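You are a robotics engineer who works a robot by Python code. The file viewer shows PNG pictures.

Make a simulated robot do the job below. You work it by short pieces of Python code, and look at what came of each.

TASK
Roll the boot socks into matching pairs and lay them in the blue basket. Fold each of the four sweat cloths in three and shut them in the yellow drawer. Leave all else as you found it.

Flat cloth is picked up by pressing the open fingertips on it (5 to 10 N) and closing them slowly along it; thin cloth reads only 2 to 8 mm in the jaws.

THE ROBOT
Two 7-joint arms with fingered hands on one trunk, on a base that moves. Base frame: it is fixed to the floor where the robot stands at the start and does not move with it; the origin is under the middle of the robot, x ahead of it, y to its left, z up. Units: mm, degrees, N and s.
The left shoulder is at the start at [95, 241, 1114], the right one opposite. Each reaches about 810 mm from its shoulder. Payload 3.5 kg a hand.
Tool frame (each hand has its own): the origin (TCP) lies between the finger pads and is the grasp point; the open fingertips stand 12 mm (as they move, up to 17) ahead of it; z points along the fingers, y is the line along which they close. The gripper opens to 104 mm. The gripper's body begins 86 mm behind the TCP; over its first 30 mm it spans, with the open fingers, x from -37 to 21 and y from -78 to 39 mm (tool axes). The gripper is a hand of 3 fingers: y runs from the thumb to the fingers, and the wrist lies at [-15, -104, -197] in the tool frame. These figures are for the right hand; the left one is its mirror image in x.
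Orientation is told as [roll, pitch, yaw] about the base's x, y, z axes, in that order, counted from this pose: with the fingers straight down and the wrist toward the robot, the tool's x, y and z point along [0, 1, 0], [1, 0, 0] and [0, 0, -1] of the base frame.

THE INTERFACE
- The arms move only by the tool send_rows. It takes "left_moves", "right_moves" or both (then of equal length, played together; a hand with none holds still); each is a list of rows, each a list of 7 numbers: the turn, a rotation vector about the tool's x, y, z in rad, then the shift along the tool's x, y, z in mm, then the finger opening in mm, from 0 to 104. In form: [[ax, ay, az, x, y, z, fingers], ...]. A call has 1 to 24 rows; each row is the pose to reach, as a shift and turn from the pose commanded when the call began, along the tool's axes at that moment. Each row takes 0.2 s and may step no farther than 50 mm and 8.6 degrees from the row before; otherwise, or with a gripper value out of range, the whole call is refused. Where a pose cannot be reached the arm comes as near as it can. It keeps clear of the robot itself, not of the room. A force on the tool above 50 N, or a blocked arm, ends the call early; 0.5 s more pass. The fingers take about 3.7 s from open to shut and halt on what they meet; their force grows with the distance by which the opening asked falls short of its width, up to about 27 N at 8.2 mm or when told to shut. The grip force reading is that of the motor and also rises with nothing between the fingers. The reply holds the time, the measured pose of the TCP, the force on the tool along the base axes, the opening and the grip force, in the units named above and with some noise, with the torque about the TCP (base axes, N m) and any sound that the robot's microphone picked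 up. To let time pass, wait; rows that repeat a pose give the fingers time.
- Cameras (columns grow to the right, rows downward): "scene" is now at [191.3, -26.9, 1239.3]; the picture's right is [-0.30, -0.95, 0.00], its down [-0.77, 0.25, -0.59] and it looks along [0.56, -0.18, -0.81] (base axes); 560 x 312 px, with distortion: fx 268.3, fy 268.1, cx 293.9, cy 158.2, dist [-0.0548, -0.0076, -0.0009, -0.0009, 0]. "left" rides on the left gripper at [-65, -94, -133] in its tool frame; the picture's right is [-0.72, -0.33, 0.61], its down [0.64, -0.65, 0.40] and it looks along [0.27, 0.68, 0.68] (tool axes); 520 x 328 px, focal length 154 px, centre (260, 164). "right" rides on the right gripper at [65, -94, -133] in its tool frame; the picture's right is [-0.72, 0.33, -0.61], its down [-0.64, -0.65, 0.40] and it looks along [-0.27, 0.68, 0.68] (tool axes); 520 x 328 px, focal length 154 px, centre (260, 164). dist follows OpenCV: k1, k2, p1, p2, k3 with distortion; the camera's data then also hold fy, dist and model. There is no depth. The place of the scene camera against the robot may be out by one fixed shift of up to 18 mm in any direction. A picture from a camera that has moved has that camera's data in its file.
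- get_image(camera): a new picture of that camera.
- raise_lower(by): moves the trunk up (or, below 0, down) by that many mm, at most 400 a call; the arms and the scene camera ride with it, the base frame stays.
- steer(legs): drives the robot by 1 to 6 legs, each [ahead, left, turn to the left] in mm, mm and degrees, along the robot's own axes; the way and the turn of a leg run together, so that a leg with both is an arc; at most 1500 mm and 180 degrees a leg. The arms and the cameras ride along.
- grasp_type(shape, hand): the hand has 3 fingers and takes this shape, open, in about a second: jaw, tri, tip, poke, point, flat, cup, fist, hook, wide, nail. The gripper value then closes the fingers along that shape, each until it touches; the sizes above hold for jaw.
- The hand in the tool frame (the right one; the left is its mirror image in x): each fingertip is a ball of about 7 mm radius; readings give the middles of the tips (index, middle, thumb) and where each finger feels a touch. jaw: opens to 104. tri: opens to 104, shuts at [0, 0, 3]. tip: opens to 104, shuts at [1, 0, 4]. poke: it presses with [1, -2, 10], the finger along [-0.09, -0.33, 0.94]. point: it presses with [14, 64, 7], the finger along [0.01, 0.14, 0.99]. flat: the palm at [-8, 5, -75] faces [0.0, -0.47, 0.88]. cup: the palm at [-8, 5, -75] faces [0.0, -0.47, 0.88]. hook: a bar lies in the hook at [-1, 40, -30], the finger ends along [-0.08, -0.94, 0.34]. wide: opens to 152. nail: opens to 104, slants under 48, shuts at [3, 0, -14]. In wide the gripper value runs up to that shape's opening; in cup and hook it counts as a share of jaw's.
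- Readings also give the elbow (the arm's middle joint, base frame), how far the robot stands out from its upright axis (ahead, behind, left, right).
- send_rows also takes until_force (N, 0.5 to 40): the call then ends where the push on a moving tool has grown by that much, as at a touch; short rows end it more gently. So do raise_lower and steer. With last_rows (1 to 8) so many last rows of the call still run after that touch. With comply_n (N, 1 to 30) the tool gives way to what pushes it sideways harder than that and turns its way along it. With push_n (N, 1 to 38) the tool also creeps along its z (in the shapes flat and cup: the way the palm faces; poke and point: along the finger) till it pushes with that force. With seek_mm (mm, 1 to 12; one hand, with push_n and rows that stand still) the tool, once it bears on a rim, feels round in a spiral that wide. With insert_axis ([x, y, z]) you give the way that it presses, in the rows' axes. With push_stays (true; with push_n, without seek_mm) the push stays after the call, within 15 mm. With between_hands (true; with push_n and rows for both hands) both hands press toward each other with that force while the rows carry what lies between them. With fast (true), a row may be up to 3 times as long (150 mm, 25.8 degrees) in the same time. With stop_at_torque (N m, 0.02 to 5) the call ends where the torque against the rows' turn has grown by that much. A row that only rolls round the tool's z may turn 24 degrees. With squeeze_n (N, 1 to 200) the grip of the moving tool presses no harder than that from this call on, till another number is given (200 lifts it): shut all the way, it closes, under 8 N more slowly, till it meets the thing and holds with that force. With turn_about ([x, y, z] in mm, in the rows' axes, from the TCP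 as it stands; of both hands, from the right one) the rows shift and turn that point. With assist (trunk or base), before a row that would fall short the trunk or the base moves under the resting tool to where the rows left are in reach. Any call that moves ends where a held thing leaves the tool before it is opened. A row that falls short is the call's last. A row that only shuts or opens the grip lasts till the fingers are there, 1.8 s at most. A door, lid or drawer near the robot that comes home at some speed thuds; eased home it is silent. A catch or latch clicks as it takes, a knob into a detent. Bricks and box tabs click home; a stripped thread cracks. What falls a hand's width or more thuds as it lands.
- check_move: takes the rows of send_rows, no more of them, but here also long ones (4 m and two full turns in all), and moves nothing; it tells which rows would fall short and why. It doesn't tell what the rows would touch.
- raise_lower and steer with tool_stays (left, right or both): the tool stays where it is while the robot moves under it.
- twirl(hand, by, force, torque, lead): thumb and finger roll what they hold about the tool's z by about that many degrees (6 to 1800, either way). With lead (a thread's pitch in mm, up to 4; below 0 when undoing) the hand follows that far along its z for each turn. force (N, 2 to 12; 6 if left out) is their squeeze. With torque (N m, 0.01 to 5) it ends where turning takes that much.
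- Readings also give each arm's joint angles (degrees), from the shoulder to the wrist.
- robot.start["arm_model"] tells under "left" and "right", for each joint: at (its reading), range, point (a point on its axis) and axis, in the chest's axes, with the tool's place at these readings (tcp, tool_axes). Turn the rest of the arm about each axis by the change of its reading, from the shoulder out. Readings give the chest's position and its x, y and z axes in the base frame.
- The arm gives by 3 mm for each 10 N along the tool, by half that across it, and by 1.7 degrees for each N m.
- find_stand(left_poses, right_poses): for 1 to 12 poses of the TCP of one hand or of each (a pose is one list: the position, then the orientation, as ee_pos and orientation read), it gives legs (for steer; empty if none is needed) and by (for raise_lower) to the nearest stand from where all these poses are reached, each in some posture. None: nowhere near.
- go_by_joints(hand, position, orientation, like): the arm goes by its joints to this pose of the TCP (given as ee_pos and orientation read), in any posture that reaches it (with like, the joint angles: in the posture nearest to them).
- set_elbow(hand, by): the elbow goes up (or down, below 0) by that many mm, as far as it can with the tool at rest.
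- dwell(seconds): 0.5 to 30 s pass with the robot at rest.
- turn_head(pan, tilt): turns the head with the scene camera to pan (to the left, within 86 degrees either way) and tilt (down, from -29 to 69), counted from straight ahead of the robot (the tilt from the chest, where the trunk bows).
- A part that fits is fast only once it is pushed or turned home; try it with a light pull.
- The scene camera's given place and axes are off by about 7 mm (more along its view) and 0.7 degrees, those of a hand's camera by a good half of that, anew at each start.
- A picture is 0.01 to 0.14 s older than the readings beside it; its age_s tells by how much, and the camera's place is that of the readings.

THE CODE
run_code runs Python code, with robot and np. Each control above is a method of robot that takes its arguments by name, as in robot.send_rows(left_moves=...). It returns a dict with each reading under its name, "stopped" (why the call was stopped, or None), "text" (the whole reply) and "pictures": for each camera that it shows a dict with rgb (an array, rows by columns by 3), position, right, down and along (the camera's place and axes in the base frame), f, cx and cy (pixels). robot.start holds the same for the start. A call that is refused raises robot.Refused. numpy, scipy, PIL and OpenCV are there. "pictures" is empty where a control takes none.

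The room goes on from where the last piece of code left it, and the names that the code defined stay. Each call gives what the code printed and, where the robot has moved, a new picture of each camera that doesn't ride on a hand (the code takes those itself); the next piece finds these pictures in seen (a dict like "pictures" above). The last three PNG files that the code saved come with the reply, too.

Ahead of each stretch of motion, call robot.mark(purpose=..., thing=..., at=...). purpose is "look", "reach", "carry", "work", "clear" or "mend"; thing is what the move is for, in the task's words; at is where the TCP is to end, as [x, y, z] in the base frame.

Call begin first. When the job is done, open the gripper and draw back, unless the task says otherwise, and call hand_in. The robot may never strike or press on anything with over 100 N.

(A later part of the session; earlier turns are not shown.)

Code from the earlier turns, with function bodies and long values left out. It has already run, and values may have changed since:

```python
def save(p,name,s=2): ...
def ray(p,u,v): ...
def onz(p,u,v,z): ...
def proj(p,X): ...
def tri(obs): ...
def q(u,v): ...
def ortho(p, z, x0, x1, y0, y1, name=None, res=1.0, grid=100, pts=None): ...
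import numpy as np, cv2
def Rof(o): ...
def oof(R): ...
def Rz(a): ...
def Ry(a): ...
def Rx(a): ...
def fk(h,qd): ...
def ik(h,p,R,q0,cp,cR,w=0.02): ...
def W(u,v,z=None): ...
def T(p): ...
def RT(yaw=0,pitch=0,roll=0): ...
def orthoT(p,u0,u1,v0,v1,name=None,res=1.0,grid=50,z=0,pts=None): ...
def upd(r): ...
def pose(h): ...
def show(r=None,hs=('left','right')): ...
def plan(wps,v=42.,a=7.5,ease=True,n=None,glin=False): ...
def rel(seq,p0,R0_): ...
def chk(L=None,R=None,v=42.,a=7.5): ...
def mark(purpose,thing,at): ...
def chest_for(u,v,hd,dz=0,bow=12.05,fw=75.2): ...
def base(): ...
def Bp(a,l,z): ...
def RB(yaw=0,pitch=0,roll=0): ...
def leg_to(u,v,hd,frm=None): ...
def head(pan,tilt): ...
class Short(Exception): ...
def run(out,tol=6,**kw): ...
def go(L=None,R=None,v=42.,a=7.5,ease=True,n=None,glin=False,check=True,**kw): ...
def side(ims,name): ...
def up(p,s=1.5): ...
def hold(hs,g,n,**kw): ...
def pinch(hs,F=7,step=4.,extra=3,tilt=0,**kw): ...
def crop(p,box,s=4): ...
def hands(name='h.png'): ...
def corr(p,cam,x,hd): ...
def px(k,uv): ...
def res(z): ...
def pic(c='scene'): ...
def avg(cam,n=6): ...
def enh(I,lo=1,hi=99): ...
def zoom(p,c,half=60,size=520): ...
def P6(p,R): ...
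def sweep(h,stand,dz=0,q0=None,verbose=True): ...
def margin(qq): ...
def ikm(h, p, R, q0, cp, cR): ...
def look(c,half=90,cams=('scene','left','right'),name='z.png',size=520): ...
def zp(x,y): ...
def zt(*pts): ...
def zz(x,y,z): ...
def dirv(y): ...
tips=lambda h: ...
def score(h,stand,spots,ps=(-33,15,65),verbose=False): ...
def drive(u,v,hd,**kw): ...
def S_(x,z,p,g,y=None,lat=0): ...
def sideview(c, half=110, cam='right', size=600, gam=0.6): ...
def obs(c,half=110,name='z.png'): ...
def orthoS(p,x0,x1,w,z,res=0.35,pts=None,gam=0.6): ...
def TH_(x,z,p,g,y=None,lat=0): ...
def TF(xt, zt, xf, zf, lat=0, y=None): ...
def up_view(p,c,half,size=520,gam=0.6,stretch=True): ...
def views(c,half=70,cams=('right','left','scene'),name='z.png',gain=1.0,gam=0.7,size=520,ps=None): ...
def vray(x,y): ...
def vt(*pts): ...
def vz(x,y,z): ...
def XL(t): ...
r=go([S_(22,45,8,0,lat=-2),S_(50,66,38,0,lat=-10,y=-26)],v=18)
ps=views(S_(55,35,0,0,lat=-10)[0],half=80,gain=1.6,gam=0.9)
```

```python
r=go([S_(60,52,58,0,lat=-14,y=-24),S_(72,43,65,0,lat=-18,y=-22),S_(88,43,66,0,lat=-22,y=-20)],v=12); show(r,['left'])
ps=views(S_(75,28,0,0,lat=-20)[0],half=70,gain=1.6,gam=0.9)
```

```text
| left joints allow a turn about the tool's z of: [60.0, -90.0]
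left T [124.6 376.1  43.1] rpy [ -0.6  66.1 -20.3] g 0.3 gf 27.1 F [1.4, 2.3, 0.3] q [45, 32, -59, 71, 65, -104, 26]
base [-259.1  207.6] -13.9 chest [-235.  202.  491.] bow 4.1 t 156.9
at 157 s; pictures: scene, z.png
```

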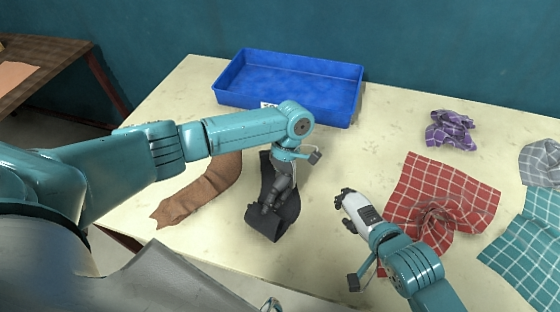

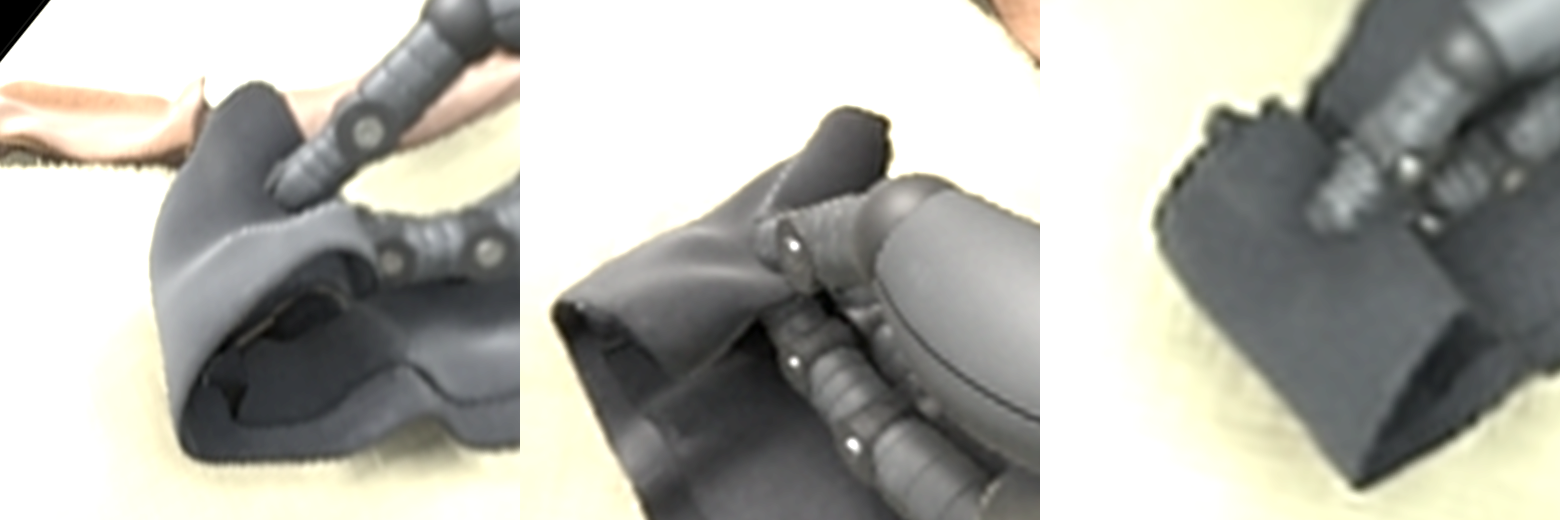

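```python
r=go([S_(90,49,63,16,lat=-22,y=-20)],n=4,ease=False,glin=True)
r=go([S_(116,56,58,18,lat=-19,y=-20),S_(125,85,35,44,lat=-18,y=-18),S_(75,90,-6,44,lat=-20,y=-14)],v=26,a=8); show(r,['left'])
ps=views(S_(80,22,0,0,lat=-20)[0],half=75,gain=1.6,gam=0.9)
side([orthoS(p,0,260,110,20,res=0.45) for p in ps[1:]],'o1.png')
```

```text
| left joints allow a turn about the tool's z of: [40.0, -90.0]
left T [114.  383.6  90. ] rpy [ -0.1  -6.3 -14.2] g 41.4 gf 0.0 F [-0.4, 0.0, 0.1] q [6, 68, -53, 138, -7, -64, 80]
base [-259.1  207.6] -13.9 chest [-235.  202.  491.] bow 4.1 t 161.0
at 161 s; pictures: scene, z.png, o1.png
```

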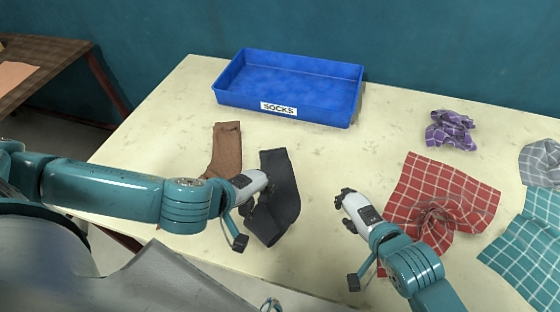

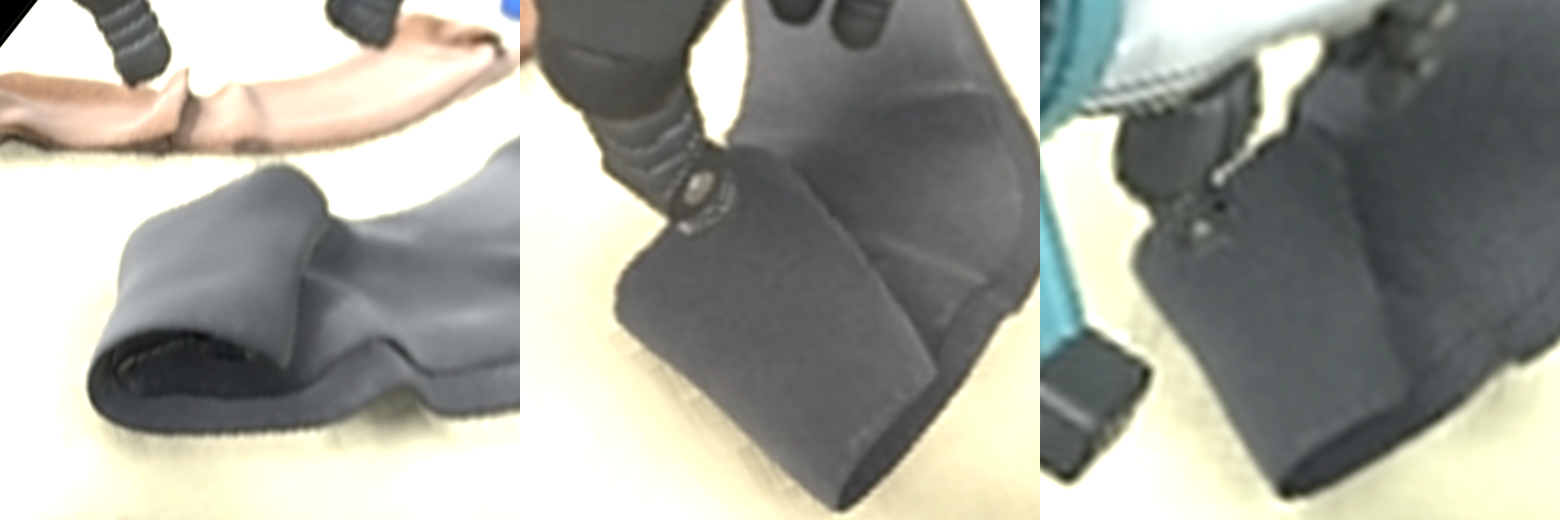

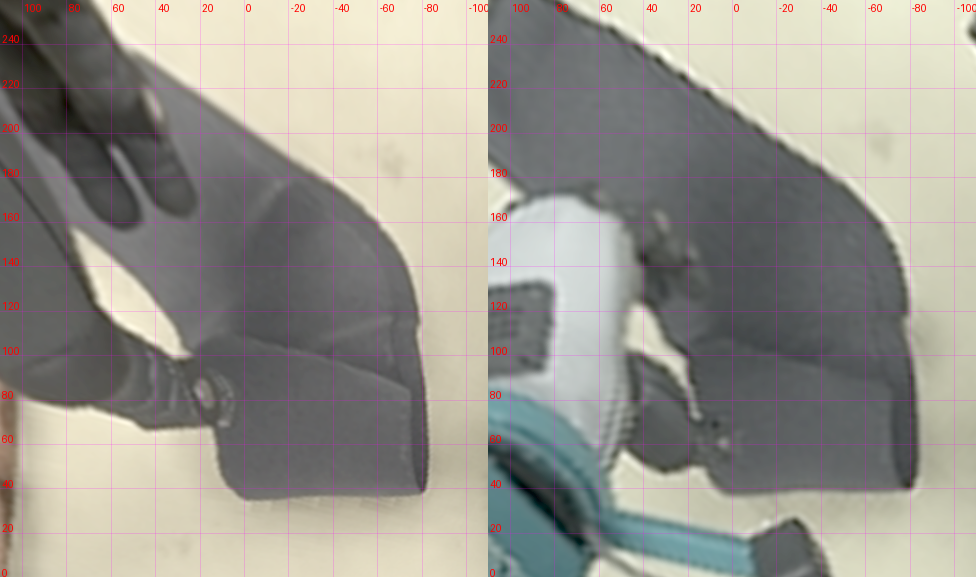

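```python
r=go([TF(22,45,72,58,lat=-32),TF(22,12,72,23,lat=-32)],v=20)
r=go([S_(60,20,-12,2,lat=-32)],n=9,ease=False,glin=True); r=hold(['left'],2,1); show(r,['left'])
ps=views(S_(70,22,0,0,lat=-30)[0],half=75,gain=1.6,gam=0.9,name='z0.png')
r=go([S_(68,48,8,2,lat=-32,y=-22),S_(105,72,38,2,lat=-24,y=-2)],v=18); show(r,['left'])
ps=views(S_(105,40,0,0,lat=-24)[0],half=85,gain=1.6,gam=0.9)
```

```text
| left_mean force: [-1.48, -1.4, 6.49]
  | right_mean force: [0.63, 0.88, -0.25]
  | left joints allow a turn about the tool's z of: [290.0, -130.0]
left T [ 95.1 379.8  21.3] rpy [ -0.1 -12.  -28.2] g 10.5 gf 27.1 F [-1.8, -1.3, 6.4] q [0, 66, -59, 123, -30, -42, 87]
base [-259.1  207.6] -13.9 chest [-235.  202.  490.] bow 4.1 t 165.2
  | left joints allow a turn about the tool's z of: [130.0, -130.0]
left T [138.8 367.9  69. ] rpy [ 0.2 38.  -1.8] g 9.0 gf 26.8 F [1.2, 1.3, 0.0] q [38, 51, -57, 106, 56, -87, 59]
base [-259.1  207.6] -13.9 chest [-235.  202.  490.] bow 4.1 t 168.3
at 168 s; pictures: scene, z0.png, z.png
```

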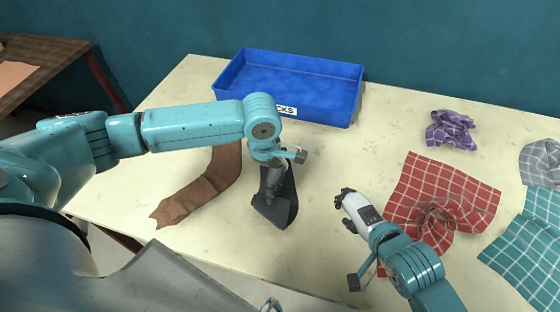

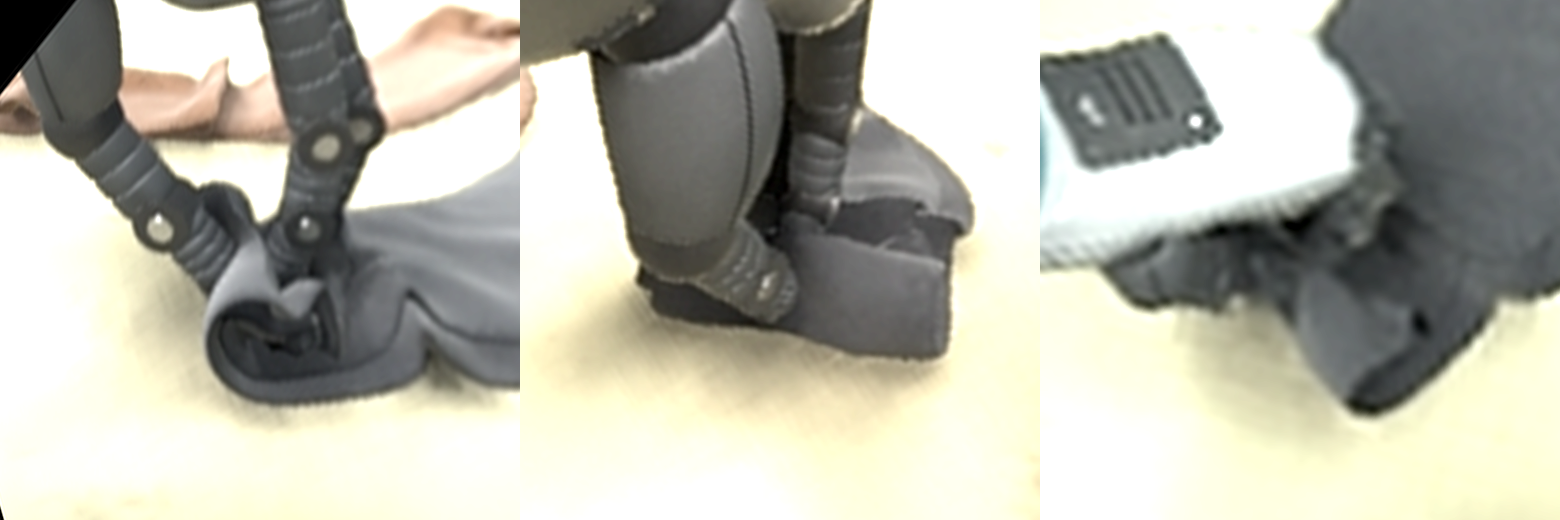

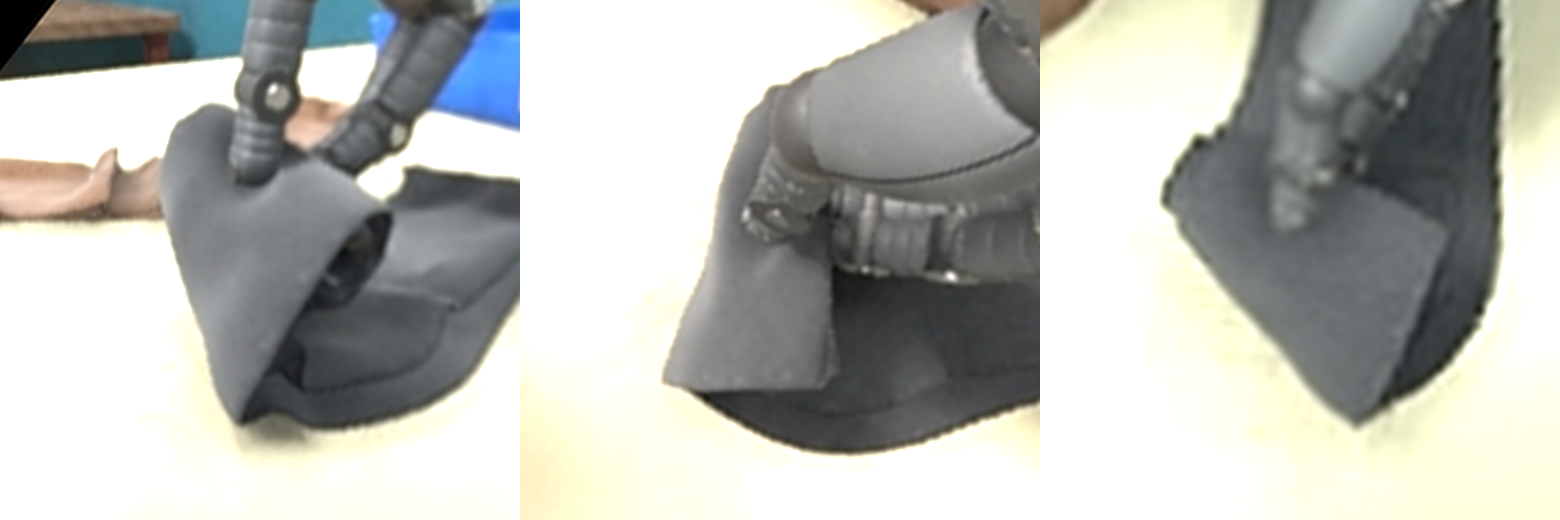

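```python
r=go([S_(118,58,57,2,lat=-12,y=10),S_(132,48,66,2,lat=5,y=18)],v=13); show(r,['left'])
ps=views(S_(125,30,0,0,lat=0)[0],half=85,gain=1.6,gam=0.9)
side([orthoT(p,40,400,250,520,res=0.5,z=15) for p in ps[2:]],'o1.png')
```

```text
| left joints allow a turn about the tool's z of: [60.0, -50.0]
left T [176.2 379.5  48. ] rpy [-0.2 66.2 18.1] g 9.0 gf 26.5 F [2.7, 2.9, 0.5] q [46, 37, -52, 60, 77, -96, 46]
base [-259.1  207.6] -13.9 chest [-234.  202.  490.] bow 4.1 t 170.0
at 170 s; pictures: scene, z.png, o1.png
```

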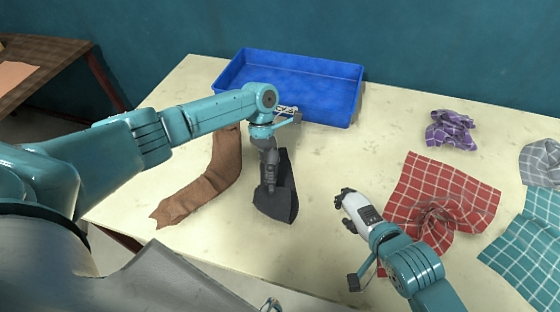

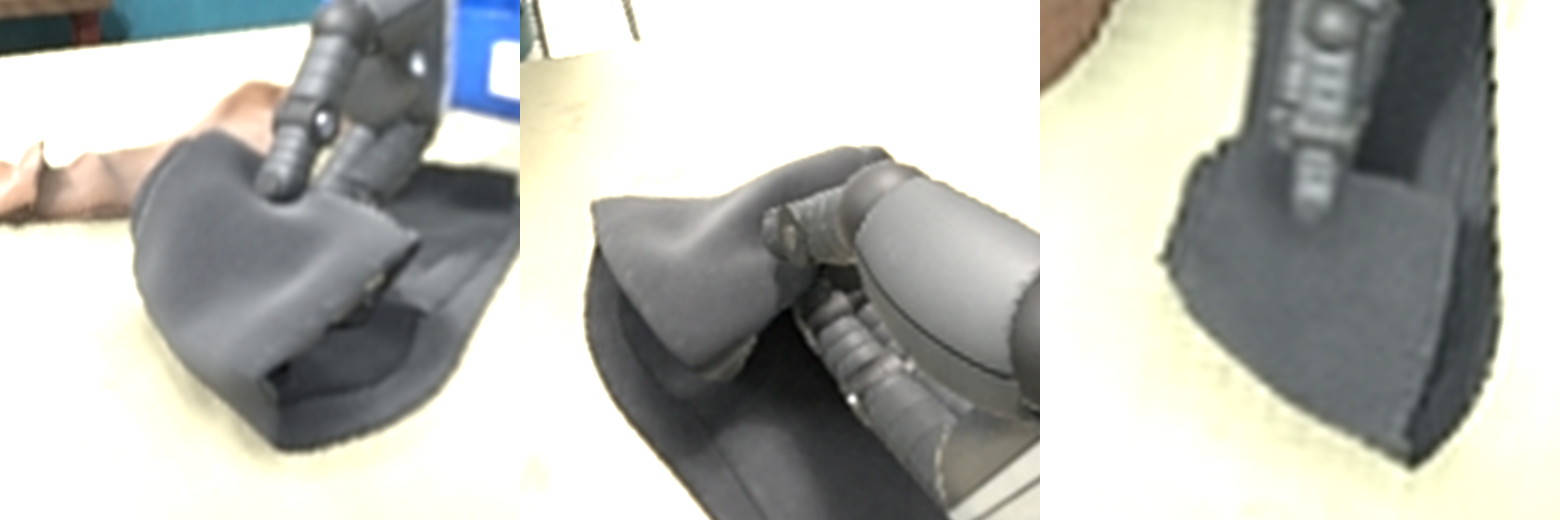

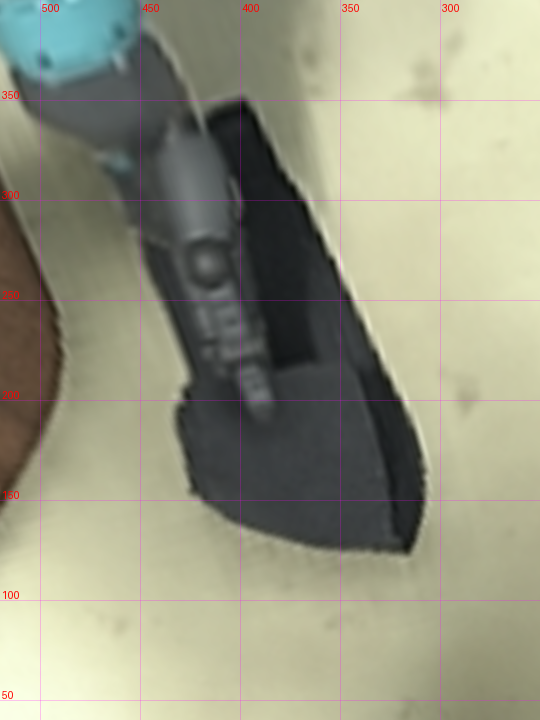

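```python
org=np.array([176,379.5]); yw=20
r=go([S_(2,55,63,24,y=18)],n=4,ease=False,glin=True)
r=go([S_(28,62,58,26,y=18),S_(36,92,35,52),S_(-20,100,-6,52,lat=-5,y=12)],v=26,a=8); show(r,['left'])
ps=views(S_(-15,25,0,0,lat=0)[0],half=85,gain=1.6,gam=0.9)
side([orthoS(p,-90,210,110,22,res=0.5) for p in ps[1:]],'o1.png')
```

```text
| left joints allow a turn about the tool's z of: [80.0, -30.0]
left T [158.5 368.5  99.9] rpy [-0.2 -5.9 11.9] g 51.0 gf 0.1 F [-0.8, 0.6, -0.6] q [28, 55, -66, 132, 0, -93, 96]
base [-259.1  207.6] -13.9 chest [-235.  202.  490.] bow 4.1 t 174.1
at 174 s; pictures: scene, z.png, o1.png
```

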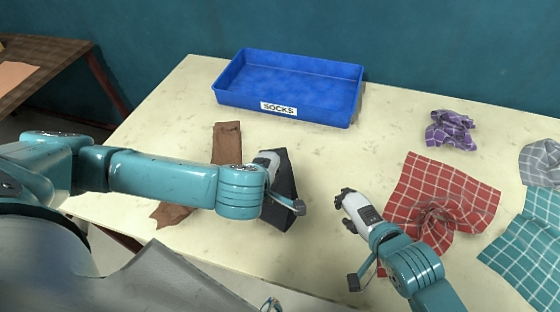

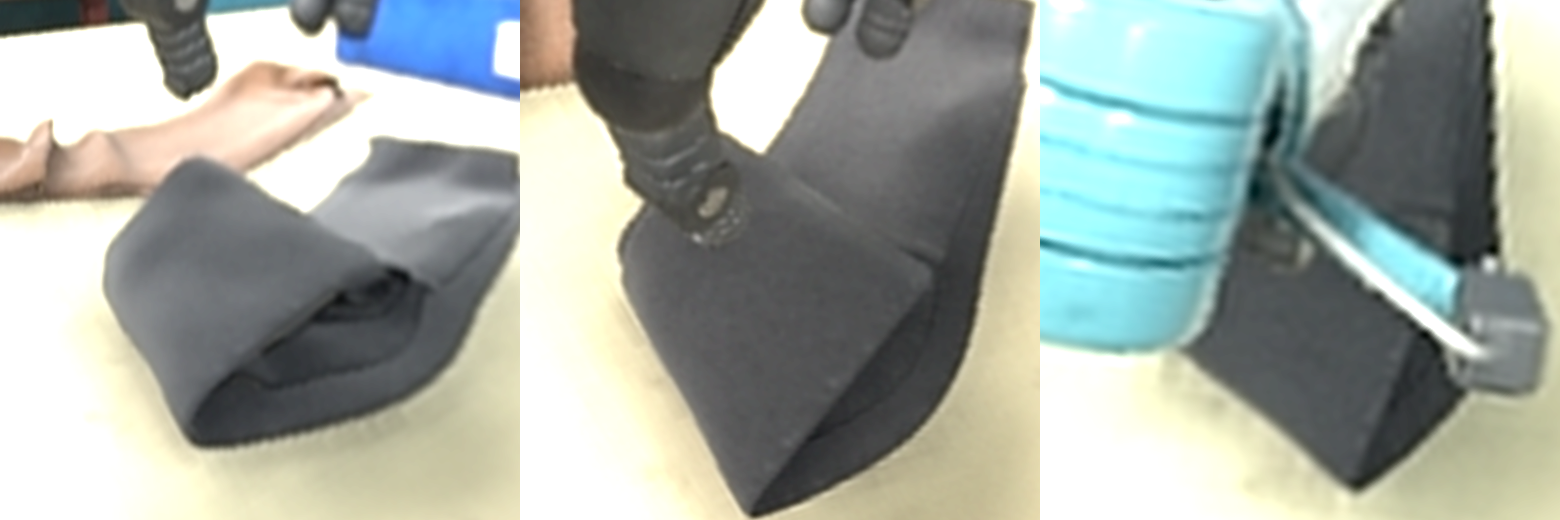

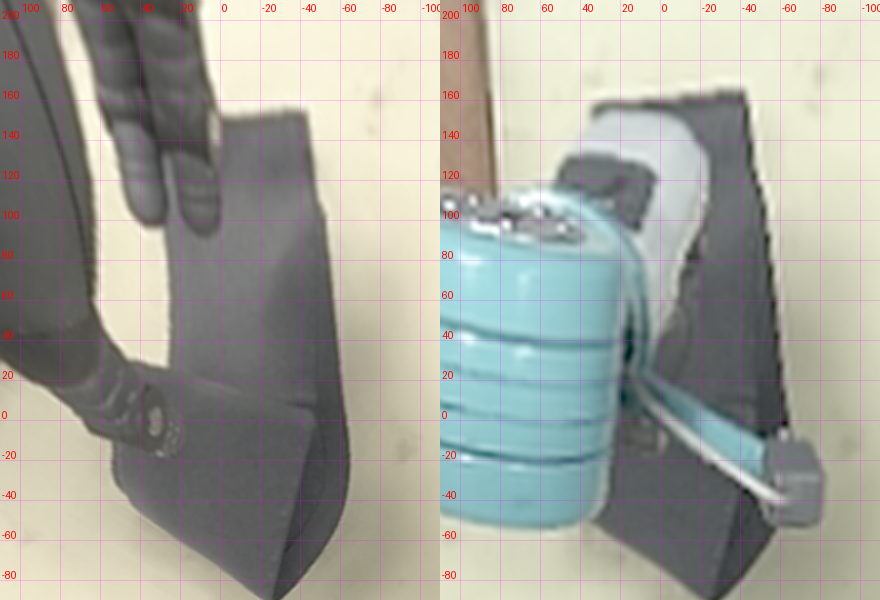

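```python
org=org+(-4)*dirv(yw+90); yw=17
r=go([TF(-84,55,0,68,lat=0,y=10),TF(-84,12,0,27,lat=0,y=10)],v=22)
r=go([S_(-18,21,-12,6,lat=0,y=16)],n=14,ease=False,glin=True); r=hold(['left'],4,1); show(r,['left'])
ps=views(S_(-10,25,0,0,lat=0)[0],half=80,gain=1.6,gam=0.9,name='z0.png')
r=go([S_(-12,50,8,4,lat=-1,y=18),S_(18,74,38,4,lat=-2,y=22)],v=18); show(r,['left'])
ps=views(S_(20,45,0,0,lat=0)[0],half=90,gain=1.6,gam=0.9)
```

```text
| left_mean force: [-1.03, -0.95, 1.39]
  | right_mean force: [0.81, 1.12, -0.24]
  | left joints allow a turn about the tool's z of: [110.0, -90.0]
left T [160.4 369.6  21.3] rpy [  0.  -12.2  15.6] g 11.7 gf 25.6 F [-1.1, -1.2, 1.3] q [22, 47, -72, 117, -17, -88, 104]
base [-259.1  207.6] -13.9 chest [-235.  202.  489.] bow 4.1 t 179.6
  | left joints allow a turn about the tool's z of: [120.0, -100.0]
left T [195.2 380.   74.5] rpy [-0.5 37.9 21.9] g 9.0 gf 16.0 F [2.0, 1.9, -0.3] q [40, 50, -52, 96, 59, -86, 72]
base [-259.1  207.6] -13.9 chest [-235.  202.  490.] bow 4.1 t 183.7
at 187 s; pictures: scene, z0.png, z.png
```

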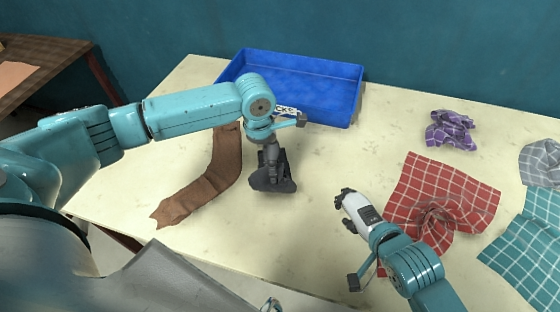

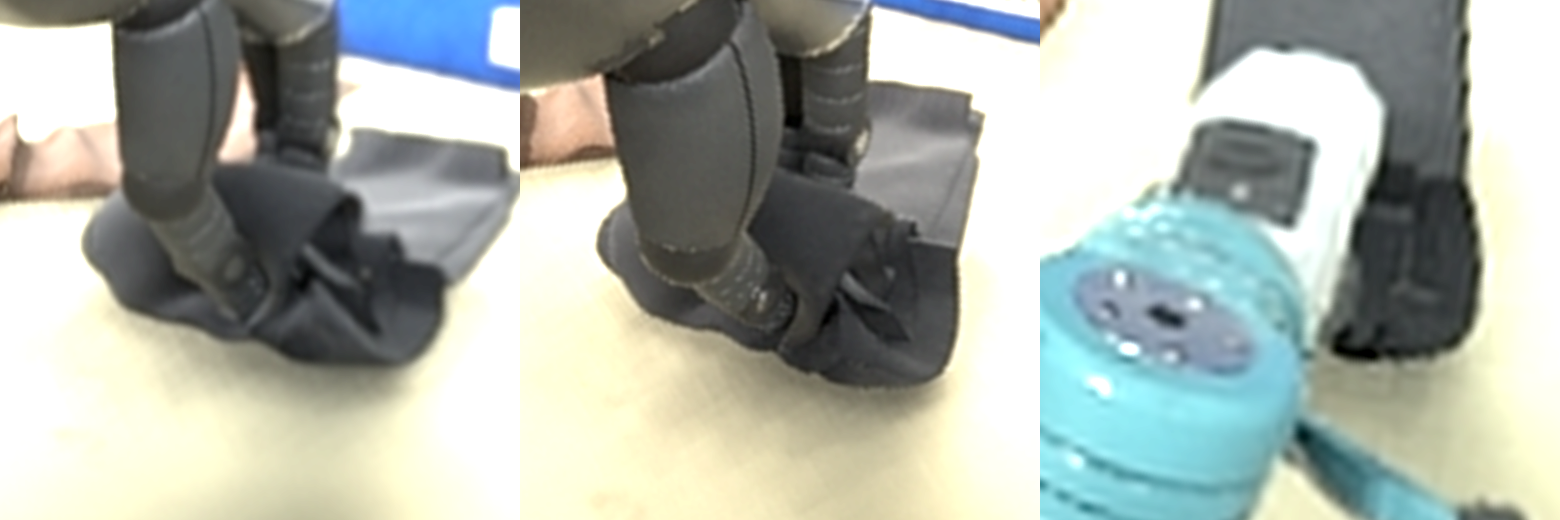

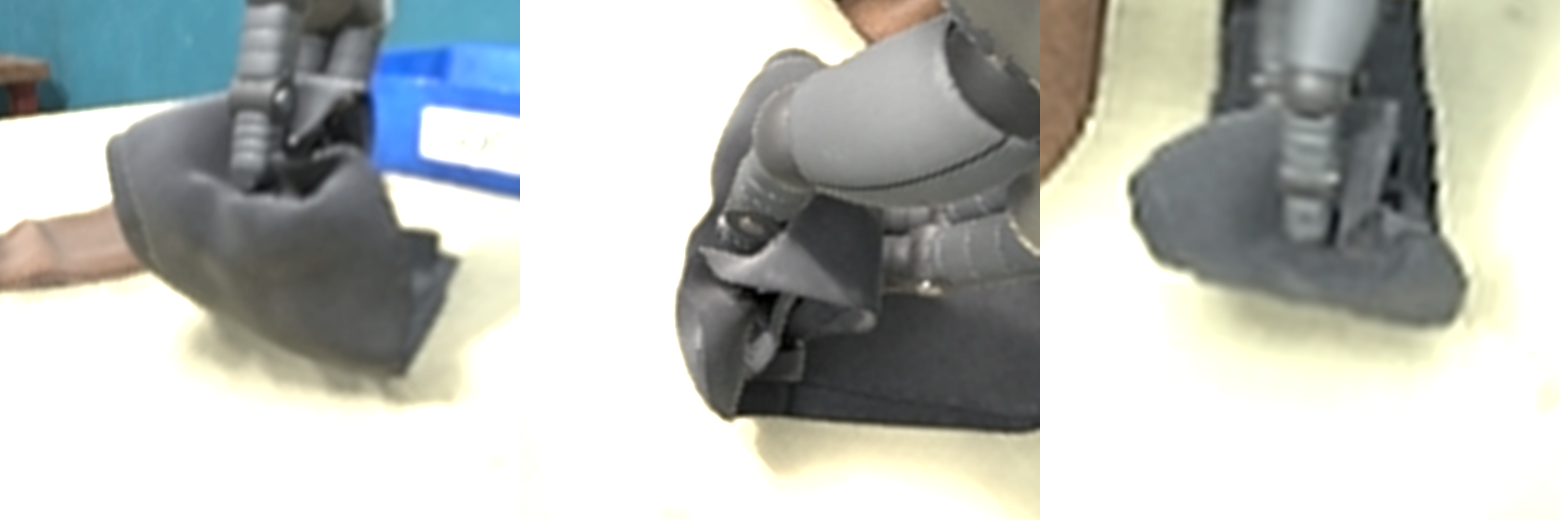

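```python
r=go([S_(34,62,57,4,lat=-3,y=24),S_(50,51,67,4,lat=-2,y=24)],v=13); show(r,['left'])
ps=views(S_(40,35,0,0,lat=0)[0],half=90,gain=1.6,gam=0.9,name='z0.png')
t=T(pose('left')[0]); org=t[:2].copy(); yw=24
r=go([S_(2,58,63,26)],n=4,ease=False,glin=True)
r=go([S_(30,66,56,28),S_(38,98,33,56),S_(-15,112,-6,56,lat=0)],v=26,a=8); show(r,['left'])
ps=views(S_(-10,28,0,0,lat=0)[0],half=85,gain=1.6,gam=0.9)
side([orthoS(p,-90,170,110,25,res=0.5) for p in ps[1:]],'o1.png')
```

```text
| left joints allow a turn about the tool's z of: [40.0, -10.0]
left T [225.2 388.2  50.7] rpy [ 0.1 67.  24. ] g 8.7 gf 15.9 F [2.3, 2.9, 1.0] q [55, 28, -52, 34, 75, -96, 35]
base [-259.1  207.6] -13.9 chest [-235.  202.  490.] bow 4.1 t 188.6
  | left joints allow a turn about the tool's z of: [280.0, -60.0]
left T [211.4 381.8 111.7] rpy [-0.1 -6.1 24.5] g 55.2 gf 0.1 F [-0.3, -0.3, 0.3] q [38, 51, -67, 123, 8, -98, 101]
base [-259.1  207.6] -13.9 chest [-235.  202.  490.] bow 4.1 t 192.7
at 193 s; pictures: scene, z0.png, z.png, o1.png
```

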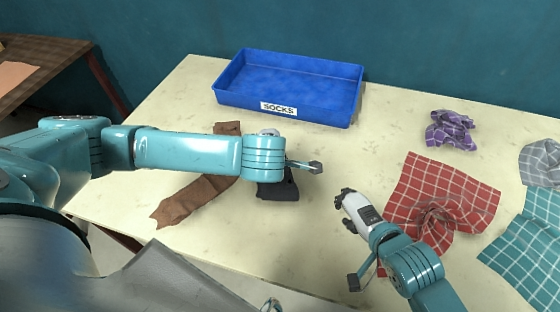

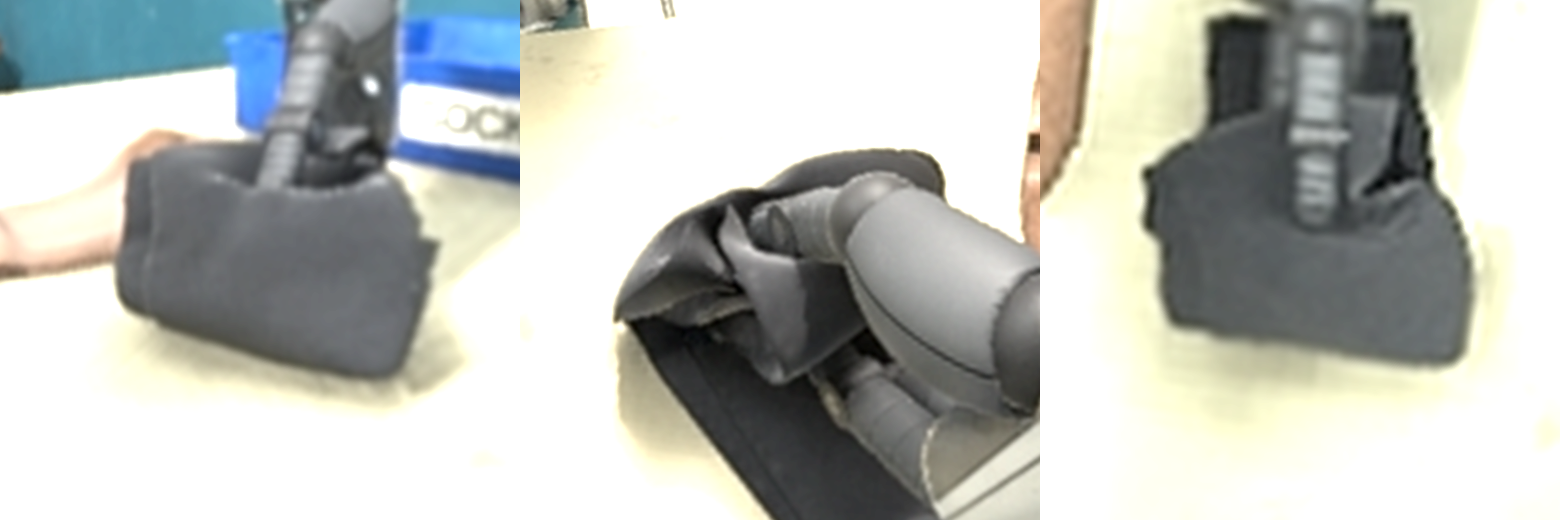

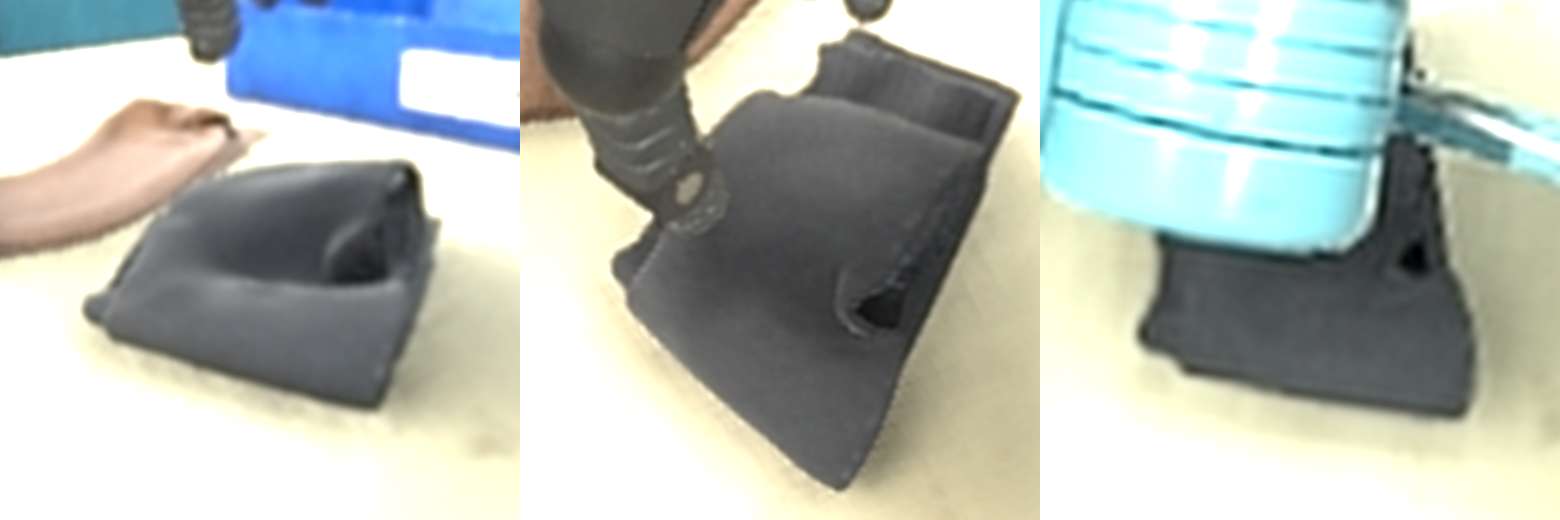

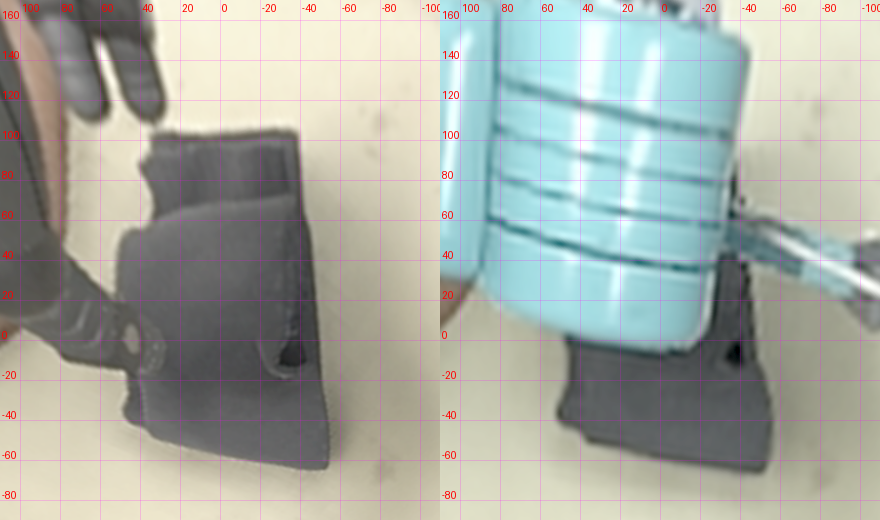

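```python
for a,b in [((402,165),(978,143)),((380,405),(843,488)),((105,330),(632,300)),((205,178),(752,95)),((335,262),(842,290))]:
    t,e=vt(a,b); print(a,b,XL(t),e)
```

```text
(402, 165) (978, 143) [ 50.6 -35.3  48.5] [3.0, 3.0]
(380, 405) (843, 488) [-58.9 -52.7   9.7] [0.5, 0.5]
(105, 330) (632, 300) [-40.5  41.4   9.2] [0.2, 0.2]
(205, 178) (752, 95) [38.  40.9 39.6] [0.3, 0.3]
(335, 262) (842, 290) [-10.6 -24.5  30.8] [1.1, 1.1]
at 193 s; pictures: none, as the robot has not moved
```

```python
r=go([TF(-22,70,58,80,lat=2),TF(-22,28,58,35,lat=2)],v=22)
r=go([S_(3,32,-16,16,lat=2)],n=10,ease=False,glin=True); r=hold(['left'],14,1); show(r,['left'])
ps=views(S_(0,28,0,0,lat=0)[0],half=85,gain=1.6,gam=0.9,name='z0.png')
r=go([S_(-4,58,8,14,lat=2),S_(-8,70,38,14,lat=2),S_(0,56,67,14,lat=2)],v=16,a=8); show(r,['left'])
ps=views(S_(-10,35,0,0,lat=0)[0],half=90,gain=1.6,gam=0.9)
```

```text
| left_mean force: [-1.06, -0.44, -0.62]
  | right_mean force: [0.71, 1.19, 0.12]
  | left joints allow a turn about the tool's z of: [110.0, -160.0]
left T [227.1 390.9  32.4] rpy [  0.1 -15.9  24. ] g 13.8 gf 2.9 F [-1.3, -0.3, -0.3] q [32, 45, -74, 108, -11, -89, 108]
base [-259.1  207.6] -13.9 chest [-235.  202.  490.] bow 4.1 t 198.2
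  | left joints allow a turn about the tool's z of: [40.0, -20.0]
left T [224.8 389.6  56.6] rpy [-0.3 66.7 23.8] g 11.7 gf 0.7 F [2.3, 2.5, 0.8] q [55, 31, -55, 38, 79, -95, 38]
base [-259.1  207.6] -13.9 chest [-235.  202.  490.] bow 4.1 t 205.3
at 205 s; pictures: scene, z0.png, z.png
```

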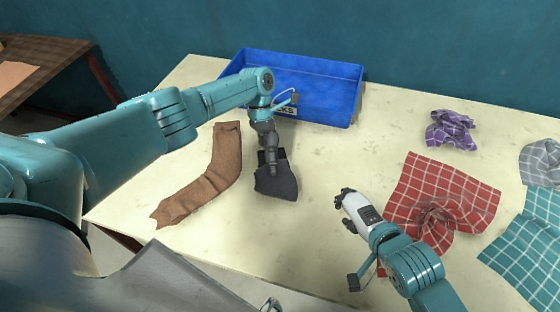

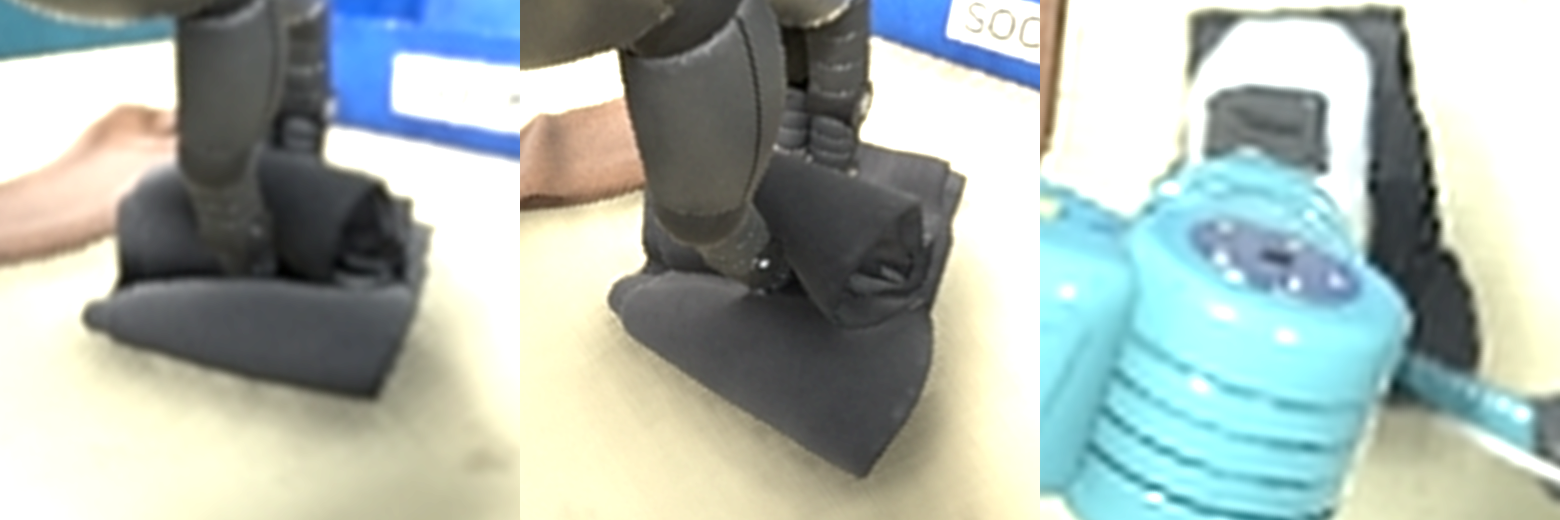

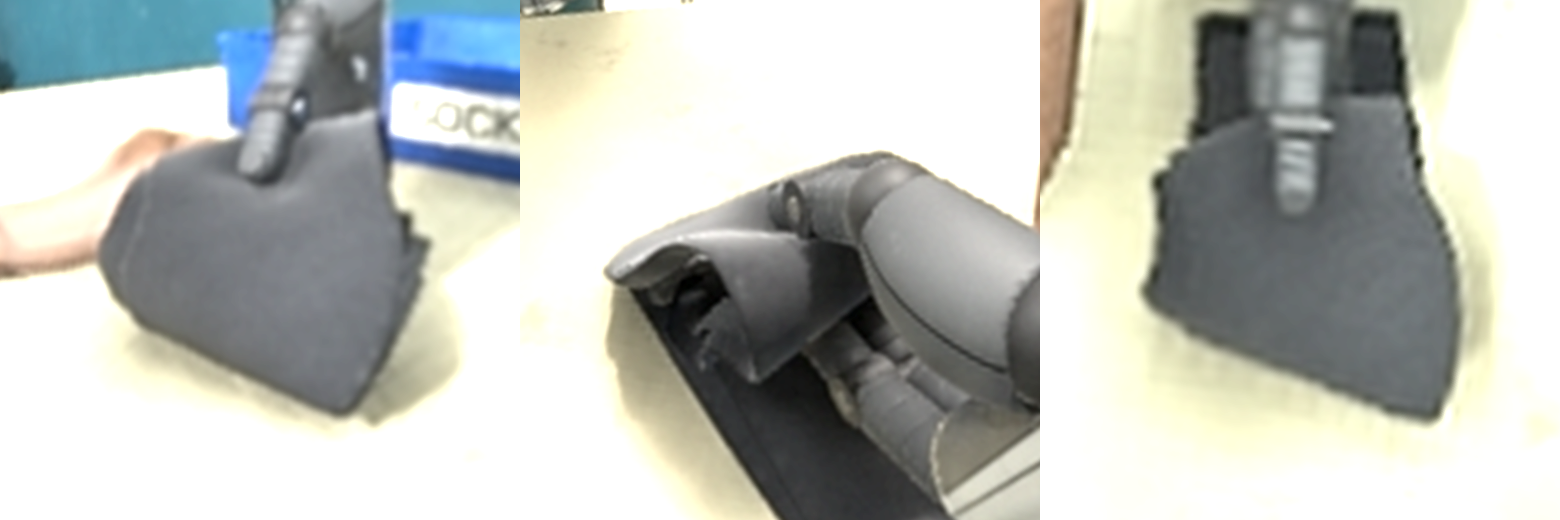

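```python
r=go([S_(0,49,66,14,lat=2),S_(2,56,62,28,lat=2)],n=5,ease=False,glin=True)
r=go([S_(30,66,55,30,lat=2),S_(36,98,32,66),S_(-12,100,-8,66,lat=0)],v=26,a=8); show(r,['left'])
ps=views(S_(-10,28,0,0,lat=0)[0],half=85,gain=1.6,gam=0.9)
side([orthoS(p,-90,170,110,20,res=0.5) for p in ps[1:]],'o1.png')
```

```text
| left joints allow a turn about the tool's z of: [80.0, -60.0]
left T [214.6 382.6 100.3] rpy [ 0.1 -8.1 24.1] g 67.5 gf 0.1 F [0.5, -0.1, 0.0] q [40, 51, -72, 122, 6, -97, 104]
base [-259.1  207.6] -13.9 chest [-235.  202.  490.] bow 4.1 t 209.9
at 210 s; pictures: scene, z.png, o1.png
```

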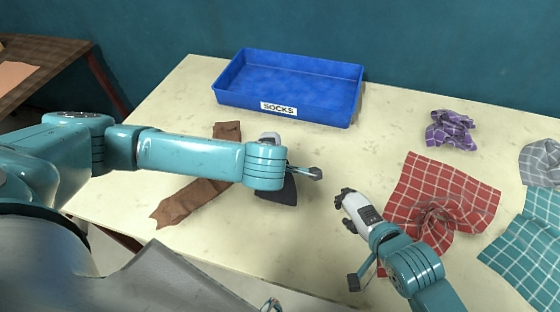

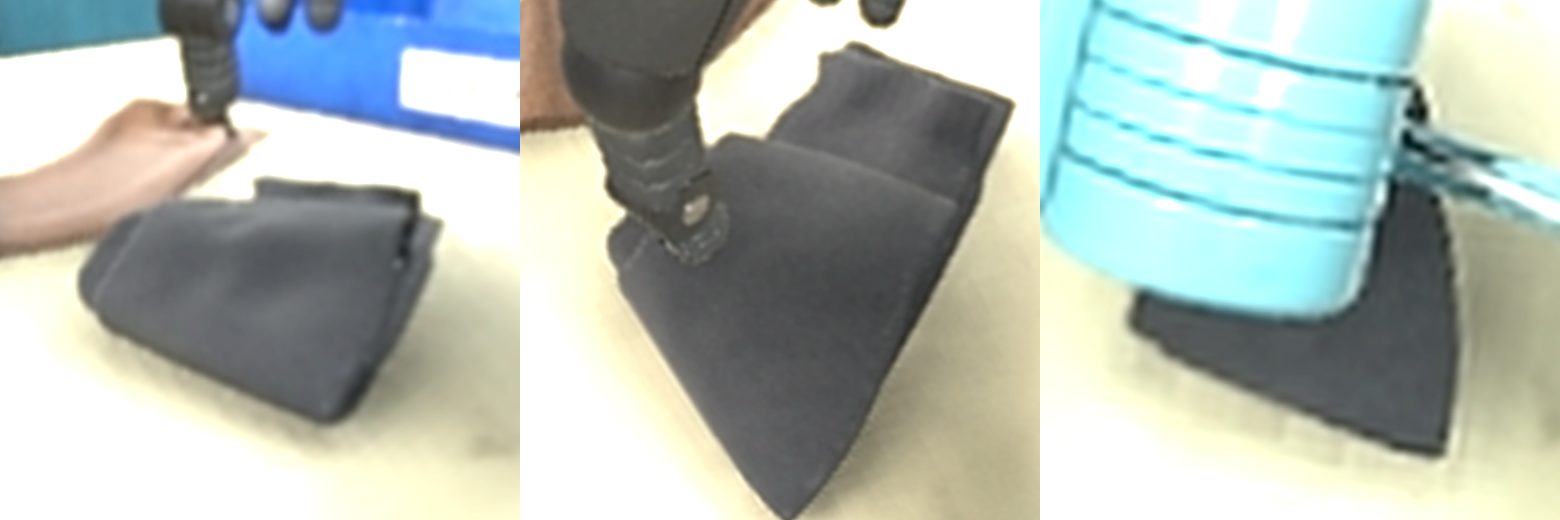

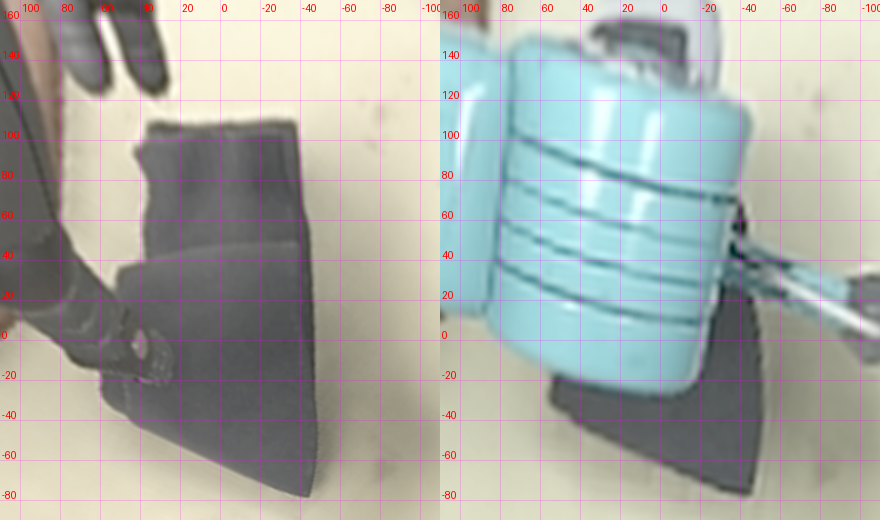

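```python
r=go([TF(-73,55,10,68,lat=6,y=18),TF(-73,12,10,28,lat=6,y=18)],v=22)
r=go([S_(-8,22,-14,8,lat=0,y=22)],n=14,ease=False,glin=True); r=hold(['left'],5,1); show(r,['left'])
ps=views(S_(0,25,0,0,lat=0)[0],half=80,gain=1.6,gam=0.9,name='z0.png')
r=go([S_(-8,52,8,5,lat=0,y=22),S_(12,74,38,5,lat=0,y=22),S_(24,64,57,5,y=22),S_(34,52,66,5,y=22)],v=16); show(r,['left'])
ps=views(S_(25,35,0,0,lat=0)[0],half=90,gain=1.6,gam=0.9)
```

```text
| left_mean force: [-1.96, -0.1, 3.05]
  | right_mean force: [0.65, 1.16, -0.03]
  | left joints allow a turn about the tool's z of: [110.0, -80.0]
left T [217.9 384.6  23.1] rpy [  0.  -14.1  21.9] g 13.5 gf 27.0 F [-2.0, -0.3, 3.0] q [35, 46, -80, 108, -9, -88, 111]
base [-259.1  207.6] -13.9 chest [-235.  202.  490.] bow 4.1 t 215.3
left hand would fall short: row 12 (row 12: the arm is stretched; short by 6.0 mm and 3.0 degrees; the last pose is in reach with the trunk moved by -100.0 mm; with assist the robot looks for a place from which the rows are in reach)
left fingertips at the last pose, as now bent (base frame): [[903.0, 363.0, 832.0], [899.0, 381.0, 833.0], [895.0, 366.0, 855.0]]
Traceback (most recent call last):
  File "code62", line 5, in <module>
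    r=go([S_(-8,52,8,5,lat=0,y=22),S_(12,74,38,5,lat=0,y=22),S_(24,64,57,5,y=22),S_(34,52,66,5,y=22)],v=16); show(r,['left'])
  File "code7", line 27, in go
    if 'fall short' in c: print(c); raise Short('check failed, nothing moved')
                                    ^^^^^^^^^^^^^^^^^^^^^^^^^^^^^^^^^^^^^^^^^^
Short: check failed, nothing moved
at 216 s; pictures: scene, z0.png
```

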